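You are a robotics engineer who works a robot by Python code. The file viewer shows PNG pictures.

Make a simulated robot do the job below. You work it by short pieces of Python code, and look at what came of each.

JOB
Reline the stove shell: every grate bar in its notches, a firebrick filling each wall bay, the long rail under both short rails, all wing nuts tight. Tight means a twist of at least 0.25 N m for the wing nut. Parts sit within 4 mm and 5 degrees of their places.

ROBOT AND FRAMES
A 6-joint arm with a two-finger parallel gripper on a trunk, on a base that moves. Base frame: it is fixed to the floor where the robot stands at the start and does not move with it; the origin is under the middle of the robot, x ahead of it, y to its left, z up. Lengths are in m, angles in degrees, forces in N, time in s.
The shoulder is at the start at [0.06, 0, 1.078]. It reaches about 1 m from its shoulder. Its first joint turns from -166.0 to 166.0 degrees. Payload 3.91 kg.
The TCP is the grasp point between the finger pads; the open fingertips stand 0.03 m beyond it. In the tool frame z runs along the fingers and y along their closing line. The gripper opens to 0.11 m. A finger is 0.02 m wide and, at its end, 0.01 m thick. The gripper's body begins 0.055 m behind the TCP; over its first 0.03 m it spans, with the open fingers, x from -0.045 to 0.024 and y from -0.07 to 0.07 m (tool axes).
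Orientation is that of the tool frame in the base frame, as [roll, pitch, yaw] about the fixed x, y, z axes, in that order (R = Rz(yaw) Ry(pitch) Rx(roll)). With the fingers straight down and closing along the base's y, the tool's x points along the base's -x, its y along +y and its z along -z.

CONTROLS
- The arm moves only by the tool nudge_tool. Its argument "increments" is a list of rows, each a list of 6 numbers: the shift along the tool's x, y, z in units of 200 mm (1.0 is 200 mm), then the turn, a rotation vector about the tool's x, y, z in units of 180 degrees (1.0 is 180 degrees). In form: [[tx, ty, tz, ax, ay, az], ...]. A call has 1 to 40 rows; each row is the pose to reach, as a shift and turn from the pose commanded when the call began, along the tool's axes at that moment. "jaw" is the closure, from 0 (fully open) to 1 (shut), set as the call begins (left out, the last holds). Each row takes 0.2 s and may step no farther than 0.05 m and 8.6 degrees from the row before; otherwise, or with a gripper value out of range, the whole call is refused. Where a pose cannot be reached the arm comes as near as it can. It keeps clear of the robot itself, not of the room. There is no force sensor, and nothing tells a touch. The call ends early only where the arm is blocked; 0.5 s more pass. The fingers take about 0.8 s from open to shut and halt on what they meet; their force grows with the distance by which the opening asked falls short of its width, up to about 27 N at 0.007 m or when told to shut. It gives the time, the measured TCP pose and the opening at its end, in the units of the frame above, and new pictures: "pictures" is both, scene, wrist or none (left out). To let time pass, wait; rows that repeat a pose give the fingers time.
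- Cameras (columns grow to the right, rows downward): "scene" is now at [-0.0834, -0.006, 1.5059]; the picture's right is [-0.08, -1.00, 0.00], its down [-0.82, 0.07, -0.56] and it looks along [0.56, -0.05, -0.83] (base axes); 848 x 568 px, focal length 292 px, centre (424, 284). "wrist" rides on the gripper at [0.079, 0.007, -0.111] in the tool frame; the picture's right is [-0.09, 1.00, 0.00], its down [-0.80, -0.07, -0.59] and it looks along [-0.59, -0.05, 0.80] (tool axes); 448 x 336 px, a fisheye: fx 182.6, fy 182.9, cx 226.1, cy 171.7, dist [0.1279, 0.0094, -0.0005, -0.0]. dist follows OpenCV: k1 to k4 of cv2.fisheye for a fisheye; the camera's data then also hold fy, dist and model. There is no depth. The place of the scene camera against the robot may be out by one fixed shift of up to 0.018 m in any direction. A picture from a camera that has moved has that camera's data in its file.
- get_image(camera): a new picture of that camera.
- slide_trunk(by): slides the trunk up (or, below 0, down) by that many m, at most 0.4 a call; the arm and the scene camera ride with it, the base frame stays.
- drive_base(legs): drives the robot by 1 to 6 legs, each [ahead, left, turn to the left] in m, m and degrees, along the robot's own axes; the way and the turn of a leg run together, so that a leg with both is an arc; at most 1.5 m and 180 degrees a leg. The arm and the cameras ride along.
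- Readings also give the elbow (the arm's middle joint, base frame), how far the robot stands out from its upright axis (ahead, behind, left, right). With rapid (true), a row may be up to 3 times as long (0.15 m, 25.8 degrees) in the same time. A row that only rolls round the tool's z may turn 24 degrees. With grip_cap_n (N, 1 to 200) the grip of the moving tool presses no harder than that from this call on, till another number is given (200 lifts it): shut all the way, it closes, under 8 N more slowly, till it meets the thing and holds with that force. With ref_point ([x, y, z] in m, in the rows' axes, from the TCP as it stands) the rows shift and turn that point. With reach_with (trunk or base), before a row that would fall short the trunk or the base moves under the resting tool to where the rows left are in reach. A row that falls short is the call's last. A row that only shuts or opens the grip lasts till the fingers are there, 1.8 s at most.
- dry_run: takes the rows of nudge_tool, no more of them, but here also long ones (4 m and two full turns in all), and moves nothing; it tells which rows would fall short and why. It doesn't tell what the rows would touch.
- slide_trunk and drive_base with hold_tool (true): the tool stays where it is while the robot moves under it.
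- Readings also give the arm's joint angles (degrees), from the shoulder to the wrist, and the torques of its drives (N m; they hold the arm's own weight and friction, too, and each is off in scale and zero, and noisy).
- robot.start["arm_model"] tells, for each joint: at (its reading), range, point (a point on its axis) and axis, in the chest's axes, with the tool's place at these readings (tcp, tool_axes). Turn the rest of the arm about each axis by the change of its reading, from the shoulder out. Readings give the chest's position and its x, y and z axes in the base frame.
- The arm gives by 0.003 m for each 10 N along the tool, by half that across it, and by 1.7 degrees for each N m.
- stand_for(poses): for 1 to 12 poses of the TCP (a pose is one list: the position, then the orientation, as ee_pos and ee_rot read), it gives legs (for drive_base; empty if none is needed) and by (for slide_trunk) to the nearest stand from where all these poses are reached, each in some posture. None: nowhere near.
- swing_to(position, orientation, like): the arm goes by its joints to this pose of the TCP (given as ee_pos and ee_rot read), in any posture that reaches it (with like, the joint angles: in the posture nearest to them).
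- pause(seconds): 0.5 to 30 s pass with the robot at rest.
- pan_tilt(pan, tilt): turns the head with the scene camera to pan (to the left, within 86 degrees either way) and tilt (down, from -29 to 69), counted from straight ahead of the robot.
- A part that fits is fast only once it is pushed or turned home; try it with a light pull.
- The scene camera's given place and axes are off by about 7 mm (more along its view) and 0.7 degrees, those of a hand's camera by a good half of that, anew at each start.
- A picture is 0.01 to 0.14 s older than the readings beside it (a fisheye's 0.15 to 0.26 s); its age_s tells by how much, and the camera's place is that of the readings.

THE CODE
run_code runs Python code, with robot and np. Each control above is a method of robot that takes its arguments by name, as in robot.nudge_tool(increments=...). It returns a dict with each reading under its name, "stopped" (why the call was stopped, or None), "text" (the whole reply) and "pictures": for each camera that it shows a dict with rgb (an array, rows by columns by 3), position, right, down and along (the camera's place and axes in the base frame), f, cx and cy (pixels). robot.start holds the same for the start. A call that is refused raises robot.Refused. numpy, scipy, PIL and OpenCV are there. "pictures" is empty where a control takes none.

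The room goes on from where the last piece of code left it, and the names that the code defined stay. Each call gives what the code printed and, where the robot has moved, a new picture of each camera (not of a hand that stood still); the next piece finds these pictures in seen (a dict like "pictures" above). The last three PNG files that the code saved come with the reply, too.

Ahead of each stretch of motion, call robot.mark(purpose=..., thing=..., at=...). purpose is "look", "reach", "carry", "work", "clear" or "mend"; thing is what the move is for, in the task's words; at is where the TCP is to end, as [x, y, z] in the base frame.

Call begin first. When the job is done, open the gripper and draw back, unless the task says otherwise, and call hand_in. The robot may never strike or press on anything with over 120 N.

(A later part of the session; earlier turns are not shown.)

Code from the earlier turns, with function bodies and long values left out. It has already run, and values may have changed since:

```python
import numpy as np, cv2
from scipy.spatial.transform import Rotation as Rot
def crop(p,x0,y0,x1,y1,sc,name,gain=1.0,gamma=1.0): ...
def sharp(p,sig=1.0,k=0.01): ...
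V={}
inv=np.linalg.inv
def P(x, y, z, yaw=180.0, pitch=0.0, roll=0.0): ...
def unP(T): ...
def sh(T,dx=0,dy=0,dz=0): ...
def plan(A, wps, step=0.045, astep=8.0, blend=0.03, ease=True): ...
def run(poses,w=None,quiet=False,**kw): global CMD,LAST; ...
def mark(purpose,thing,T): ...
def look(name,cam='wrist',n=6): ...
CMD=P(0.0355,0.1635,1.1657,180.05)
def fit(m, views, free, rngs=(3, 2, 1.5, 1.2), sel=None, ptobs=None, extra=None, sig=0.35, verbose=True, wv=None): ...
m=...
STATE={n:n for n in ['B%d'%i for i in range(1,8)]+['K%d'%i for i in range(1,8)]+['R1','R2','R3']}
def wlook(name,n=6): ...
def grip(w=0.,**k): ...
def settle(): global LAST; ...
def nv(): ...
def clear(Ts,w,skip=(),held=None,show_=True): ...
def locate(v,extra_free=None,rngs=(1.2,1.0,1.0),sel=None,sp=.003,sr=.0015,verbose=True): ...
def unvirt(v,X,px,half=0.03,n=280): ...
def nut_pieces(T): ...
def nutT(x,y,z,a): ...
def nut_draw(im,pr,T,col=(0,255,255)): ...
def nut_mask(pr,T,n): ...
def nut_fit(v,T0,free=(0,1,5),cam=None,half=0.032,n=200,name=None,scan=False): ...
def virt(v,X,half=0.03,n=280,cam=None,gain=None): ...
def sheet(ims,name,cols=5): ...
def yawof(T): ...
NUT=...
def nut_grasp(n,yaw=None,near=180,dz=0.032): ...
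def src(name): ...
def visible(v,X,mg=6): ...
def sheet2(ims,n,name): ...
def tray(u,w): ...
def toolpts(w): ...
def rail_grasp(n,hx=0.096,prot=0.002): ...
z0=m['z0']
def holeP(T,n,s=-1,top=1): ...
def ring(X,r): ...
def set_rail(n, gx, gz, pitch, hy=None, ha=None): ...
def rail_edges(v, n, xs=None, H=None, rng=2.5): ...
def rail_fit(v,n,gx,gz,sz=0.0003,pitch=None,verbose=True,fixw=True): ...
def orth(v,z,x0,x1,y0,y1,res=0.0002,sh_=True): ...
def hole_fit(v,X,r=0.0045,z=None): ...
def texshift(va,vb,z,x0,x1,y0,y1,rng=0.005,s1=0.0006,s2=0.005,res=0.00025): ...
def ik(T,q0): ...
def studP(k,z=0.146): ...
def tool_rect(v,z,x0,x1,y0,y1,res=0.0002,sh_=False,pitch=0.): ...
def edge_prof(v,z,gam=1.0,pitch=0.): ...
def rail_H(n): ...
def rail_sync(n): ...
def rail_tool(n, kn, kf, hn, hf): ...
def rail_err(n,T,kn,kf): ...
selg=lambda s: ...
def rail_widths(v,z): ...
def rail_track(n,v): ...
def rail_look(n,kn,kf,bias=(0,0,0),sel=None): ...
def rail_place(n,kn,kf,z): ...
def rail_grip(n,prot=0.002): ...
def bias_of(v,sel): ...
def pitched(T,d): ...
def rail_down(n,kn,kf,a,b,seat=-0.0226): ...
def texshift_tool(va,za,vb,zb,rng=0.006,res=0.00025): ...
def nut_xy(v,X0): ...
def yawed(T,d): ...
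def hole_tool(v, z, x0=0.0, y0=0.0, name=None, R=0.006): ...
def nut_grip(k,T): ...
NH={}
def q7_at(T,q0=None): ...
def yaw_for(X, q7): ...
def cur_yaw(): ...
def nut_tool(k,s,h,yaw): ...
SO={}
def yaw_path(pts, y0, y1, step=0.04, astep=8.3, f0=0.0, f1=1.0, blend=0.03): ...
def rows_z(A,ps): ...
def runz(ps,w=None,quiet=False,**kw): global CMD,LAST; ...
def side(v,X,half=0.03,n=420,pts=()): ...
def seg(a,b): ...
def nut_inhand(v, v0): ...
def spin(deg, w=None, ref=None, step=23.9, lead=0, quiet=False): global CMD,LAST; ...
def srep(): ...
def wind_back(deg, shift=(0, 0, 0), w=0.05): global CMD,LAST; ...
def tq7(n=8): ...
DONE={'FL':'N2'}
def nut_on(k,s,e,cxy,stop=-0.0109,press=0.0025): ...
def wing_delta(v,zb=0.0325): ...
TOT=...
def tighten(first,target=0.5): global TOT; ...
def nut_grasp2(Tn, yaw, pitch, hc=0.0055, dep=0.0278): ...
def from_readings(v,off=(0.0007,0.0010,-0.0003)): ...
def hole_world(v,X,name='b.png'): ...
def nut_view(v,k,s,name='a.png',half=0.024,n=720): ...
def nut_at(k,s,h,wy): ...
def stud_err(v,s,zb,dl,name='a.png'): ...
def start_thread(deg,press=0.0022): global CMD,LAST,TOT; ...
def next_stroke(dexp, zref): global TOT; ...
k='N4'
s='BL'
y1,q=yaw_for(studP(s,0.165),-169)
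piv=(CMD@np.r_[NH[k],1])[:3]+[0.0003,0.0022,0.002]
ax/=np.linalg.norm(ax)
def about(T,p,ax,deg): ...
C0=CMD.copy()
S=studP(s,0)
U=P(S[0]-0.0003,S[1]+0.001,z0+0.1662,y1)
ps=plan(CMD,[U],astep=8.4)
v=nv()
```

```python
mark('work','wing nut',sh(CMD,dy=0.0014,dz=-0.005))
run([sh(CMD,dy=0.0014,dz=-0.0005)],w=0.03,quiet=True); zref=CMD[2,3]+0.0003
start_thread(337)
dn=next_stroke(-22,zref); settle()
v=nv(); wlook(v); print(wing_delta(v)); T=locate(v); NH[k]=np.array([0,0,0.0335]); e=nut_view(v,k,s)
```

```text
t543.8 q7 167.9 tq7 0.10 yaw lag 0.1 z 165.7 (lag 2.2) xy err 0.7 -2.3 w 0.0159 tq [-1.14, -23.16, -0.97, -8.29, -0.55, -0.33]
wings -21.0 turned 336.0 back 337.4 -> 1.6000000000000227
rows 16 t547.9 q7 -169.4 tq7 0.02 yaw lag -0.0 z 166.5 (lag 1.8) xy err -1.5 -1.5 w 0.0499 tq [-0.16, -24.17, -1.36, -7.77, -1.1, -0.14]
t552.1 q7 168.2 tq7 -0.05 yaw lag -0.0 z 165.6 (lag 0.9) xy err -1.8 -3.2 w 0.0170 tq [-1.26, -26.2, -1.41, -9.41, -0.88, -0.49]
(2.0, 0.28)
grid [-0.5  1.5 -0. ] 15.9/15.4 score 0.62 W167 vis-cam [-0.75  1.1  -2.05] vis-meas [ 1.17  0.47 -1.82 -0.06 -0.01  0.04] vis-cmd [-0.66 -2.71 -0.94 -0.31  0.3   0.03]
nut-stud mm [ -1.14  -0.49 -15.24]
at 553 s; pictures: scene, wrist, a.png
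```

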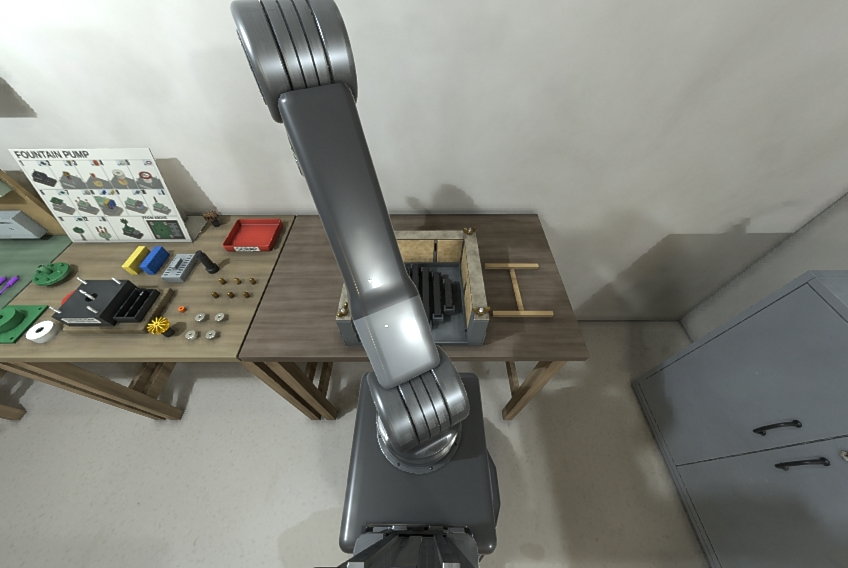

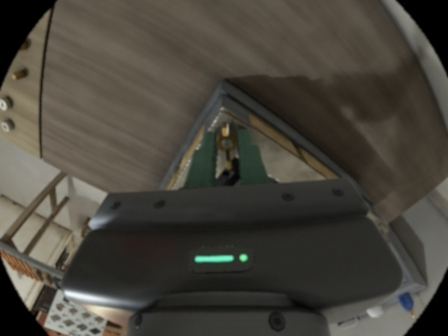

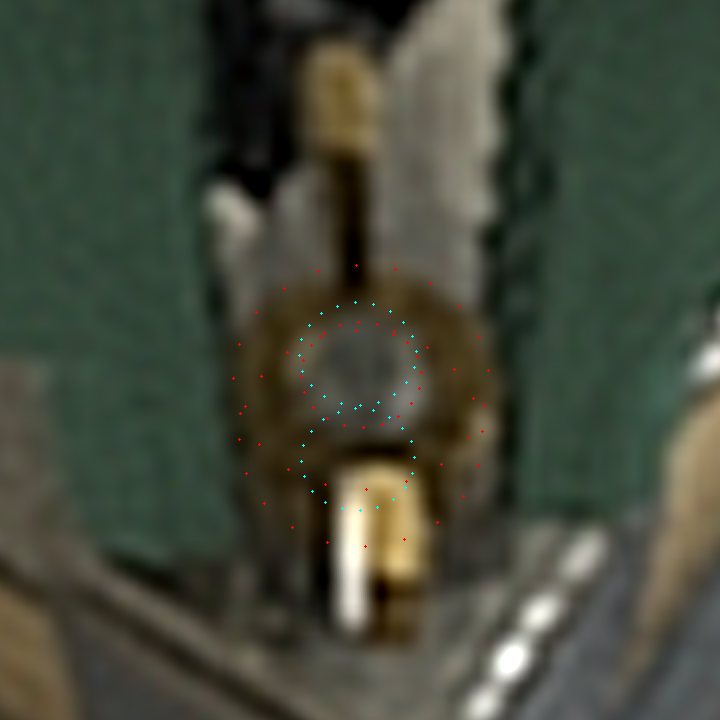

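```python
while dn is not None: dn=next_stroke(dn,zref)
print(TOT)
ok=tighten(max(24,1425-TOT)); print(ok,TOT)
v=nv(); wlook(v); print(wing_delta(v)); T=locate(v); e=nut_view(v,k,s)
```

```text
wings 2.0 turned 673.0 back 337.6 -> 24.399999999999977
rows 16 t556.8 q7 -169.5 tq7 -0.01 yaw lag -0.0 z 164.3 (lag 0.9) xy err -0.9 -2.4 w 0.0500 tq [-0.95, -24.15, -0.96, -8.06, -0.98, -0.23]
t561.9 q7 167.9 tq7 -0.11 yaw lag 0.2 z 163.0 (lag -0.4) xy err 0.6 -2.5 w 0.0161 tq [0.19, -28.61, -1.26, -9.47, -1.32, -0.05]
wings 21.0 turned 1014.0 back 223.5 -> -22.5
rows 12 t565.8 q7 -55.2 tq7 0.05 yaw lag -0.2 z 162.3 (lag 0.2) xy err 0.8 -2.4 w 0.0501 tq [0.13, -24.18, -1.28, -7.91, -0.95, -0.2]
t569.1 q7 168.4 tq7 0.05 yaw lag -0.2 z 163.2 (lag 1.1) xy err -0.9 -2.5 w 0.0158 tq [-1.29, -25.97, -1.37, -8.58, -0.55, -0.19]
wings -20.0 turned 1235.0 back 337.9 -> 2.1000000000000227
rows 16 t573.2 q7 -170.2 tq7 0.04 yaw lag 0.1 z 163.8 (lag 2.4) xy err -0.3 -1.3 w 0.0498 tq [-0.4, -24.31, -1.1, -8.53, -0.88, -0.1]
1235.0
t576.2 q7 20.1 tq7 0.03 yaw lag -0.1 z 162.4 (lag 1.0) xy err -0.5 -2.2 w 0.0173 tq [-1.18, -22.82, -1.0, -8.2, -0.55, -0.34]
t576.9 q7 44.1 tq7 0.07 yaw lag -0.1 z 162.5 (lag 1.1) xy err -0.2 -2.1 w 0.0165 tq [-0.26, -25.66, -1.18, -7.79, -0.91, -0.24]
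t577.5 q7 68.0 tq7 0.13 yaw lag 0.1 z 162.1 (lag 0.7) xy err -0.5 -2.0 w 0.0159 tq [0.23, -24.74, -1.12, -7.65, -1.06, -0.01]
t578.0 q7 91.3 tq7 0.41 yaw lag 0.6 z 162.6 (lag 1.2) xy err -0.3 -2.1 w 0.0166 tq [0.82, -24.26, -1.71, -7.79, -0.83, 0.04]
t578.6 q7 97.7 tq7 0.48 yaw lag 0.6 z 162.6 (lag 1.2) xy err -0.2 -2.1 w 0.0165 tq [0.51, -24.7, -1.58, -8.57, -0.7, -0.02]
t579.1 q7 102.1 tq7 0.53 yaw lag 1.2 z 162.5 (lag 1.1) xy err -0.2 -2.1 w 0.0166 tq [1.85, -24.74, -0.98, -7.24, -1.17, 0.0]
t579.6 q7 102.3 tq7 0.56 yaw lag 0.9 z 162.5 (lag 1.1) xy err -0.3 -2.2 w 0.0167 tq [1.72, -24.37, -1.3, -6.87, -1.37, -0.13]
True 1508.2033360686069
(26.0, 0.23)
grid [ 0.5  1.  -0. ] 18.6/18.0 score 0.60 W171 vis-cam [-0.09  0.74 -1.34] vis-meas [ 1.39  0.09 -0.35 -0.   -0.03 -0.02] vis-cmd [ 1.12 -2.13  0.03 -0.05  0.16  0.87]
nut-stud mm [  0.73   0.24 -17.57]
at 580 s; pictures: scene, wrist, a.png
```

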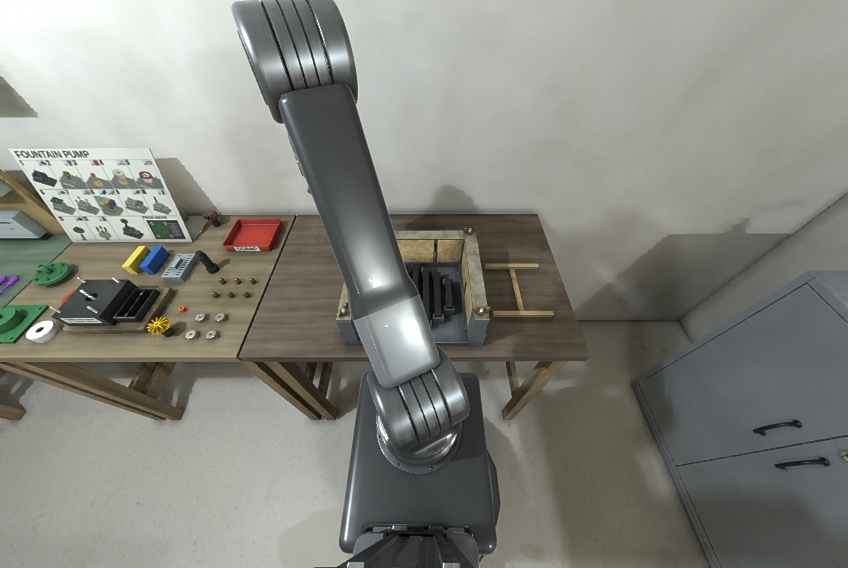

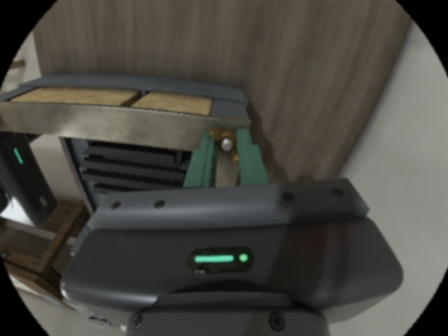

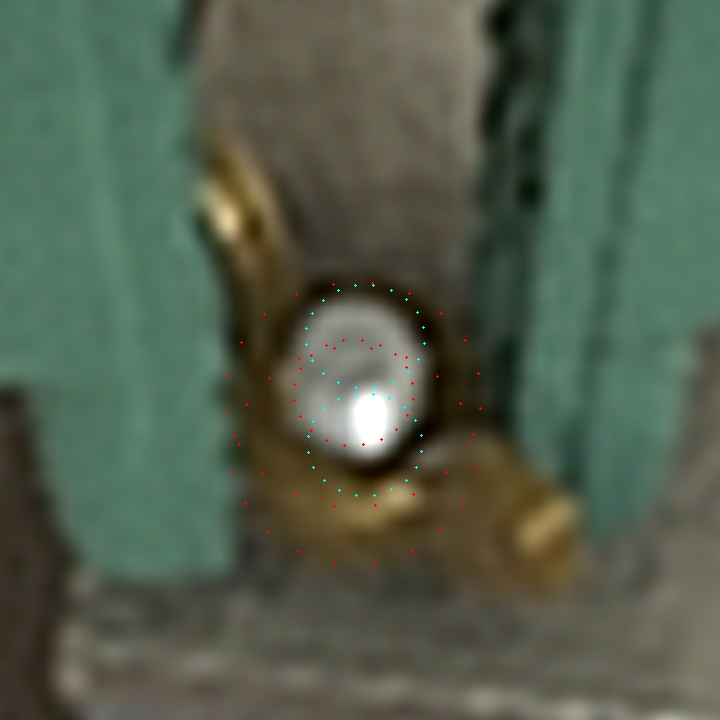

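```python
F=P(-0.06,0.27,z0+0.30,190)
mark('clear','wing nut',F); grip(0.05,quiet=True)
v=nv(); wlook(v); T=locate(v); Tn,im,c_=nut_fit(v,nutT(*(studP(s,0.129)+SO[s]),yawof(CMD)+28),free=(0,1,5)); NUT['N4']=Tn; DONE['BL']='N4'; print(Tn[:3,3]-studP(s,0),yawof(Tn))
c0=CMD[:3,3].copy()
ps=yaw_path([(c0+[0,0,0.035],0.025),c0+[0,0,0.08],F[:3,3]],cur_yaw(),190,f0=0.2,f1=1.0)
c=clear(ps[2:],0.08); t_=robot.dry_run(increments=rows_z(CMD,ps))['text']; print(t_,len(ps)); assert 'every row' in t_ and min(x[0] for x in c.values())>0.004
runz(ps,w=0.08); settle()
v=nv(); wlook(v,10); T=locate(v)
crop(sharp(V[v],1.1,.004),0,0,260,230,4.5,'a.png',gamma=.75)
p=look('S22','scene',10); crop(p,320,205,510,360,6,'b.png',gamma=.8)
```

```text
grid [ 1.  -1.5 -0.5] 18.3/18.0 score 0.60 W172 vis-cam [ 1.47 -1.6  -1.12] vis-meas [ 1.68 -1.38 -1.89 -0.03  0.15 -0.2 ] vis-cmd [ 1.46 -3.81 -0.31 -0.05  0.25 -0.31]
[ 0.0012 -0.0003  0.129 ] 135.48107556374748
{'fing': (42.1, 'stud')}
every row is in reach 15
t584.4 cmd [ -0.06     0.27     1.1023 190.      -0.       0.    ] err mm [0.7 0.8 0.1] deg [-0.08 -0.12 -0.3 ] w 0.0796 q [-52.7, 21.9, 0.0, 91.2, -0.2, 66.8, 43.0] tq [0.25, -16.46, -1.31, -9.39, -0.99, -0.1, 0.0]
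grid [ 2.  1. -2.] 16.6/16.1 score 0.57 W173 vis-cam [ 3.06  1.38 -2.96] vis-meas [ 2.58 -0.01 -1.91 -0.22 -0.04  0.02] vis-cmd [ 3.19  0.81 -1.83 -0.3  -0.16 -0.38]
at 585 s; pictures: scene, wrist, a.png, b.png
```

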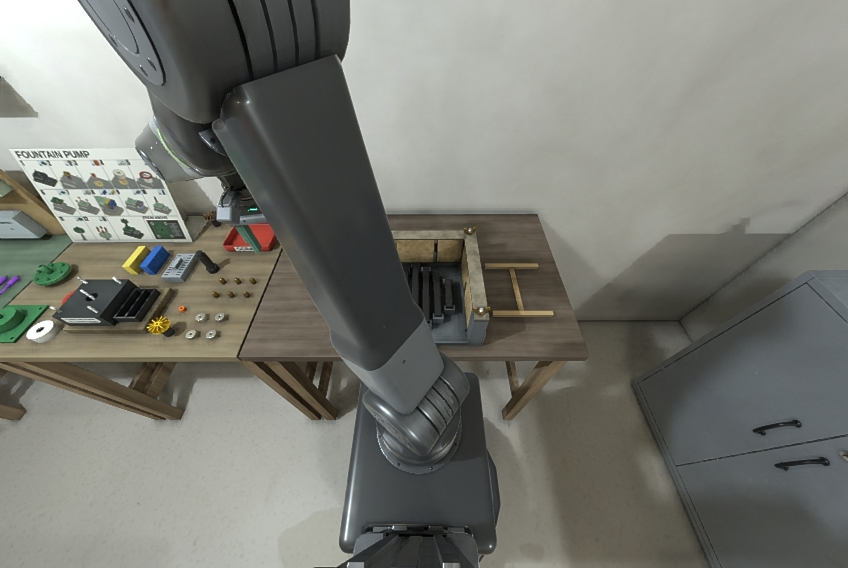

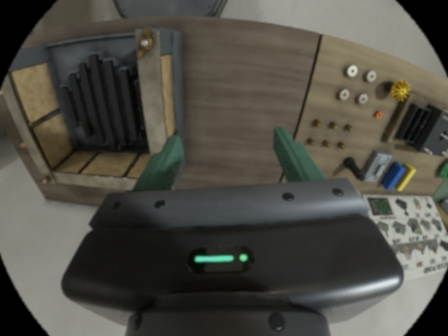

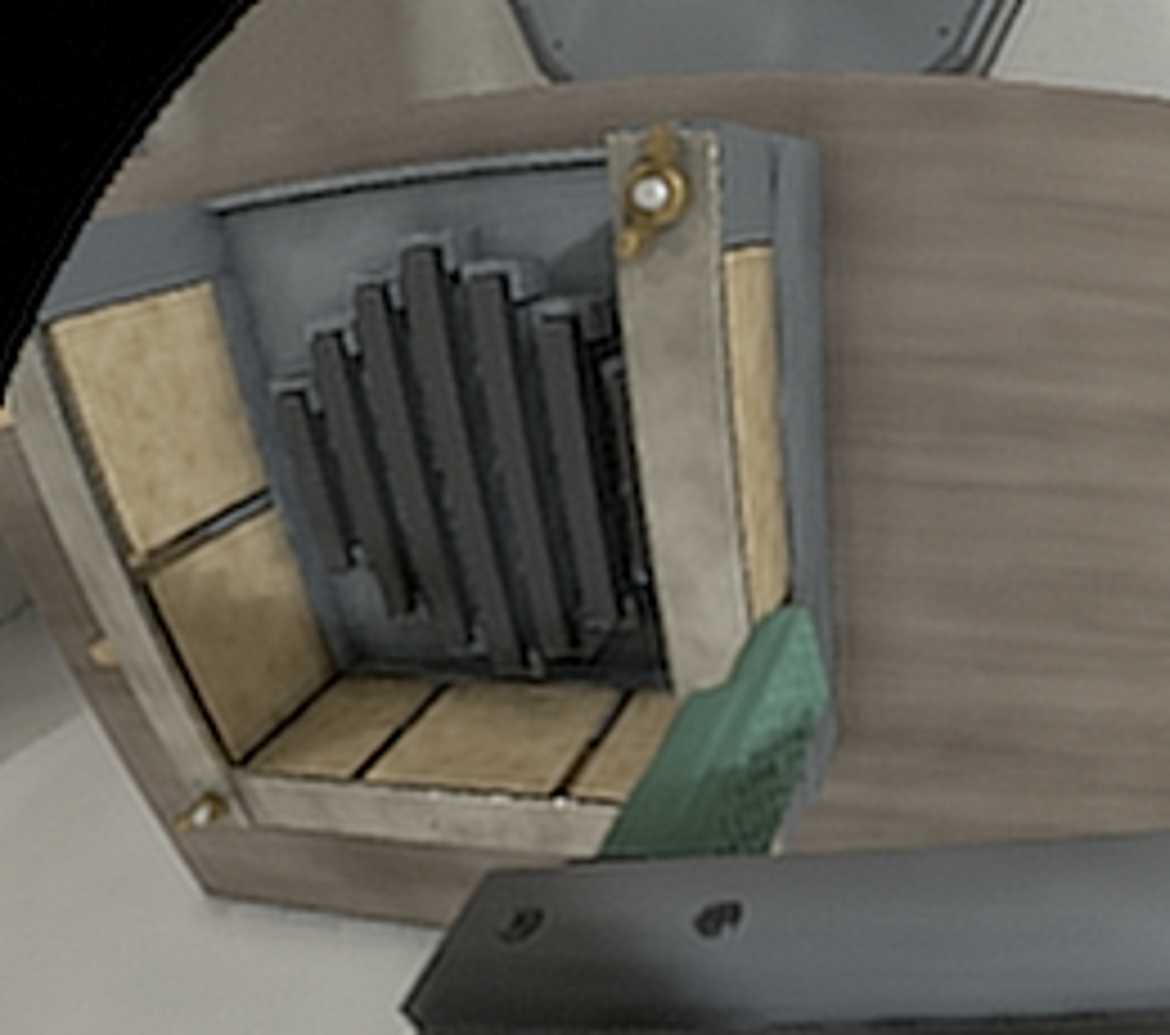

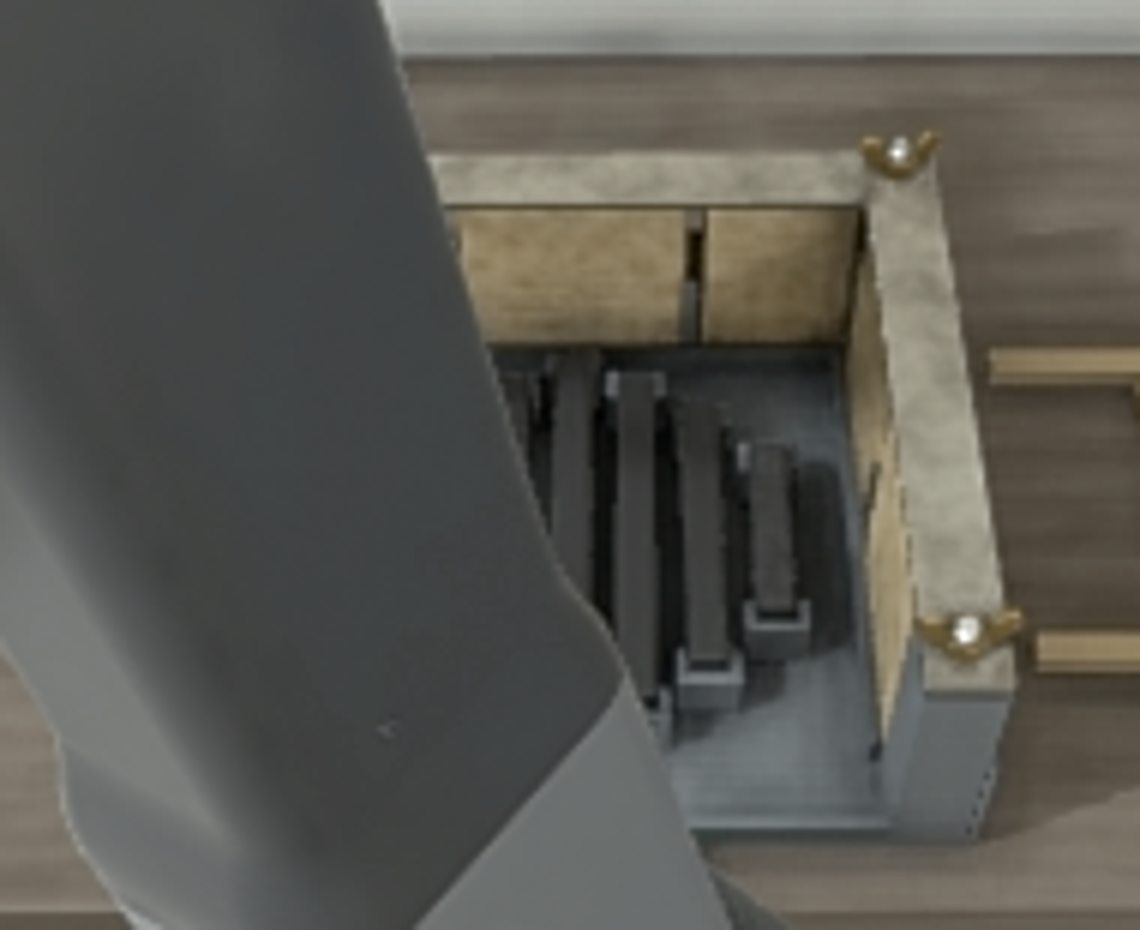

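```python
m_save=dict(m)
views=['W102','W105','W109','W115','W117','W119','W123','W125','W132','W134','W137','W141','W144','W147','W153','W157','W165','W171','W173']
free={}
parts=[n_ for n_ in STATE if n_[0] in'KBR']
for n_ in parts:
    s_=STATE[n_]; free[s_+'x']=(None,.003); free[s_+'y']=(None,.003); free[s_+'a']=(None,2.)
    if s_+'z' in m: free[s_+'z']=(None,.002)
sd=fit(m,views,free,rngs=(2.5,1.5,1.2),sel=lambda x:x[0] in'KBR',verbose=False)
for n_ in sorted(parts):
    s_=STATE[n_]; print(n_,'shift from its place, mm: %5.1f %5.1f %5.1f  turn %5.2f deg'%tuple([(m.get(s_+c,0)-m_save.get(s_+c,0))*1e3 for c in'xyz']+[m[s_+'a']-m_save[s_+'a']]),' L %.3f'%m[n_+'L'])
m.update(m_save)
for st,k_ in DONE.items():
    for v_ in('W173','W172'):
        if visible(v_,NUT[k_][:3,3]) and visible(v_,NUT[k_][:3,3])[0]<0.45:
            T_,im,c_=nut_fit(v_,NUT[k_]); print(st,v_,'wings at release %.0f now %.0f'%(yawof(NUT[k_]),yawof(T_)))
ims=[virt(v_,NUT[k_][:3,3]+[0,0,0.008],0.035,330)[0] for v_,k_ in(('W173','N2'),('W153','N1'),('W173','N3'),('W172','N4'))]; sheet2(ims,4,'a.png')
# the neighbouring bench, then and now
a0=V['S6']['rgb'] if 'S6' in V else None
sheet2([crop(V['S6'],0,190,300,370,2,None),crop(V['S21'],0,190,300,370,2,None)],2,'b.png')
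```

```text
B1 shift from its place, mm:   0.5  -0.8   1.5  turn  0.35 deg  L 0.223
B2 shift from its place, mm:   1.1  -1.0  -0.1  turn -0.09 deg  L 0.194
B3 shift from its place, mm:  -0.5  -0.5   0.1  turn  0.00 deg  L 0.154
B4 shift from its place, mm:  -0.3  -0.5  -0.7  turn  0.13 deg  L 0.099
B5 shift from its place, mm:  -0.6   1.5   0.5  turn -0.14 deg  L 0.100
B6 shift from its place, mm:  -0.1   1.1   0.6  turn  0.02 deg  L 0.194
B7 shift from its place, mm:  -0.5   1.6   0.5  turn  0.49 deg  L 0.154
K1 shift from its place, mm:  -0.6   0.3   0.4  turn  0.03 deg  L 0.152
K2 shift from its place, mm:   0.4   0.1   1.5  turn  0.61 deg  L 0.076
K3 shift from its place, mm:  -0.3  -0.9   1.0  turn  0.45 deg  L 0.114
K4 shift from its place, mm:   0.7   0.1   1.4  turn -1.31 deg  L 0.076
K5 shift from its place, mm:  -0.3   0.3   0.9  turn  0.97 deg  L 0.076
K6 shift from its place, mm:   0.8  -0.0   2.1  turn  1.84 deg  L 0.114
K7 shift from its place, mm:  -0.9  -0.2   2.5  turn  0.31 deg  L 0.114
R1 shift from its place, mm:   0.5   1.9   0.1  turn -0.03 deg  L 0.356
R2 shift from its place, mm:  -0.0  -0.4  -0.0  turn -0.07 deg  L 0.310
R3 shift from its place, mm:  -0.4  -0.2  -0.5  turn  0.11 deg  L 0.310
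FL W173 wings at release 158 now 159
BL W172 wings at release 135 now 135
at 585 s; pictures: a.png, b.png
```

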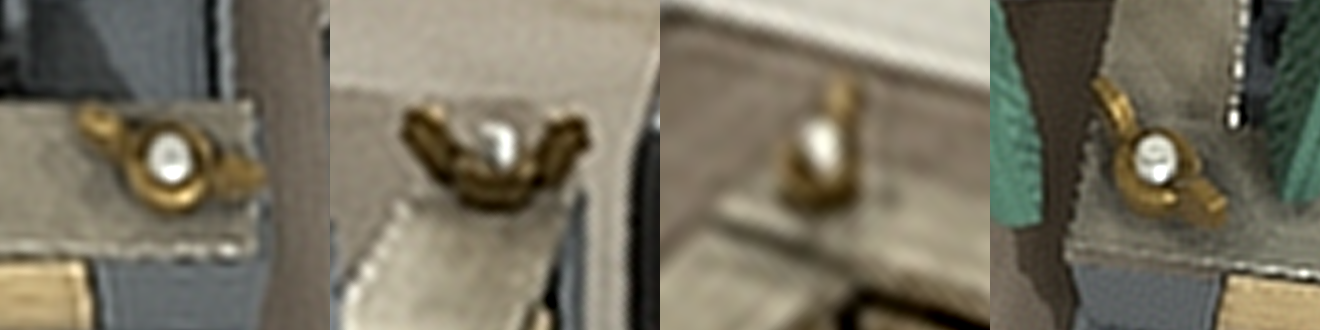

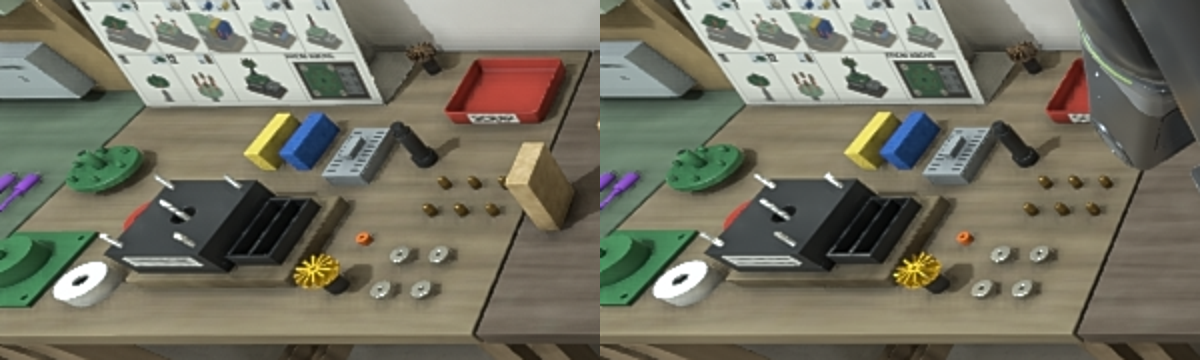

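Request:
hand_in()

```text
Handed in.
```

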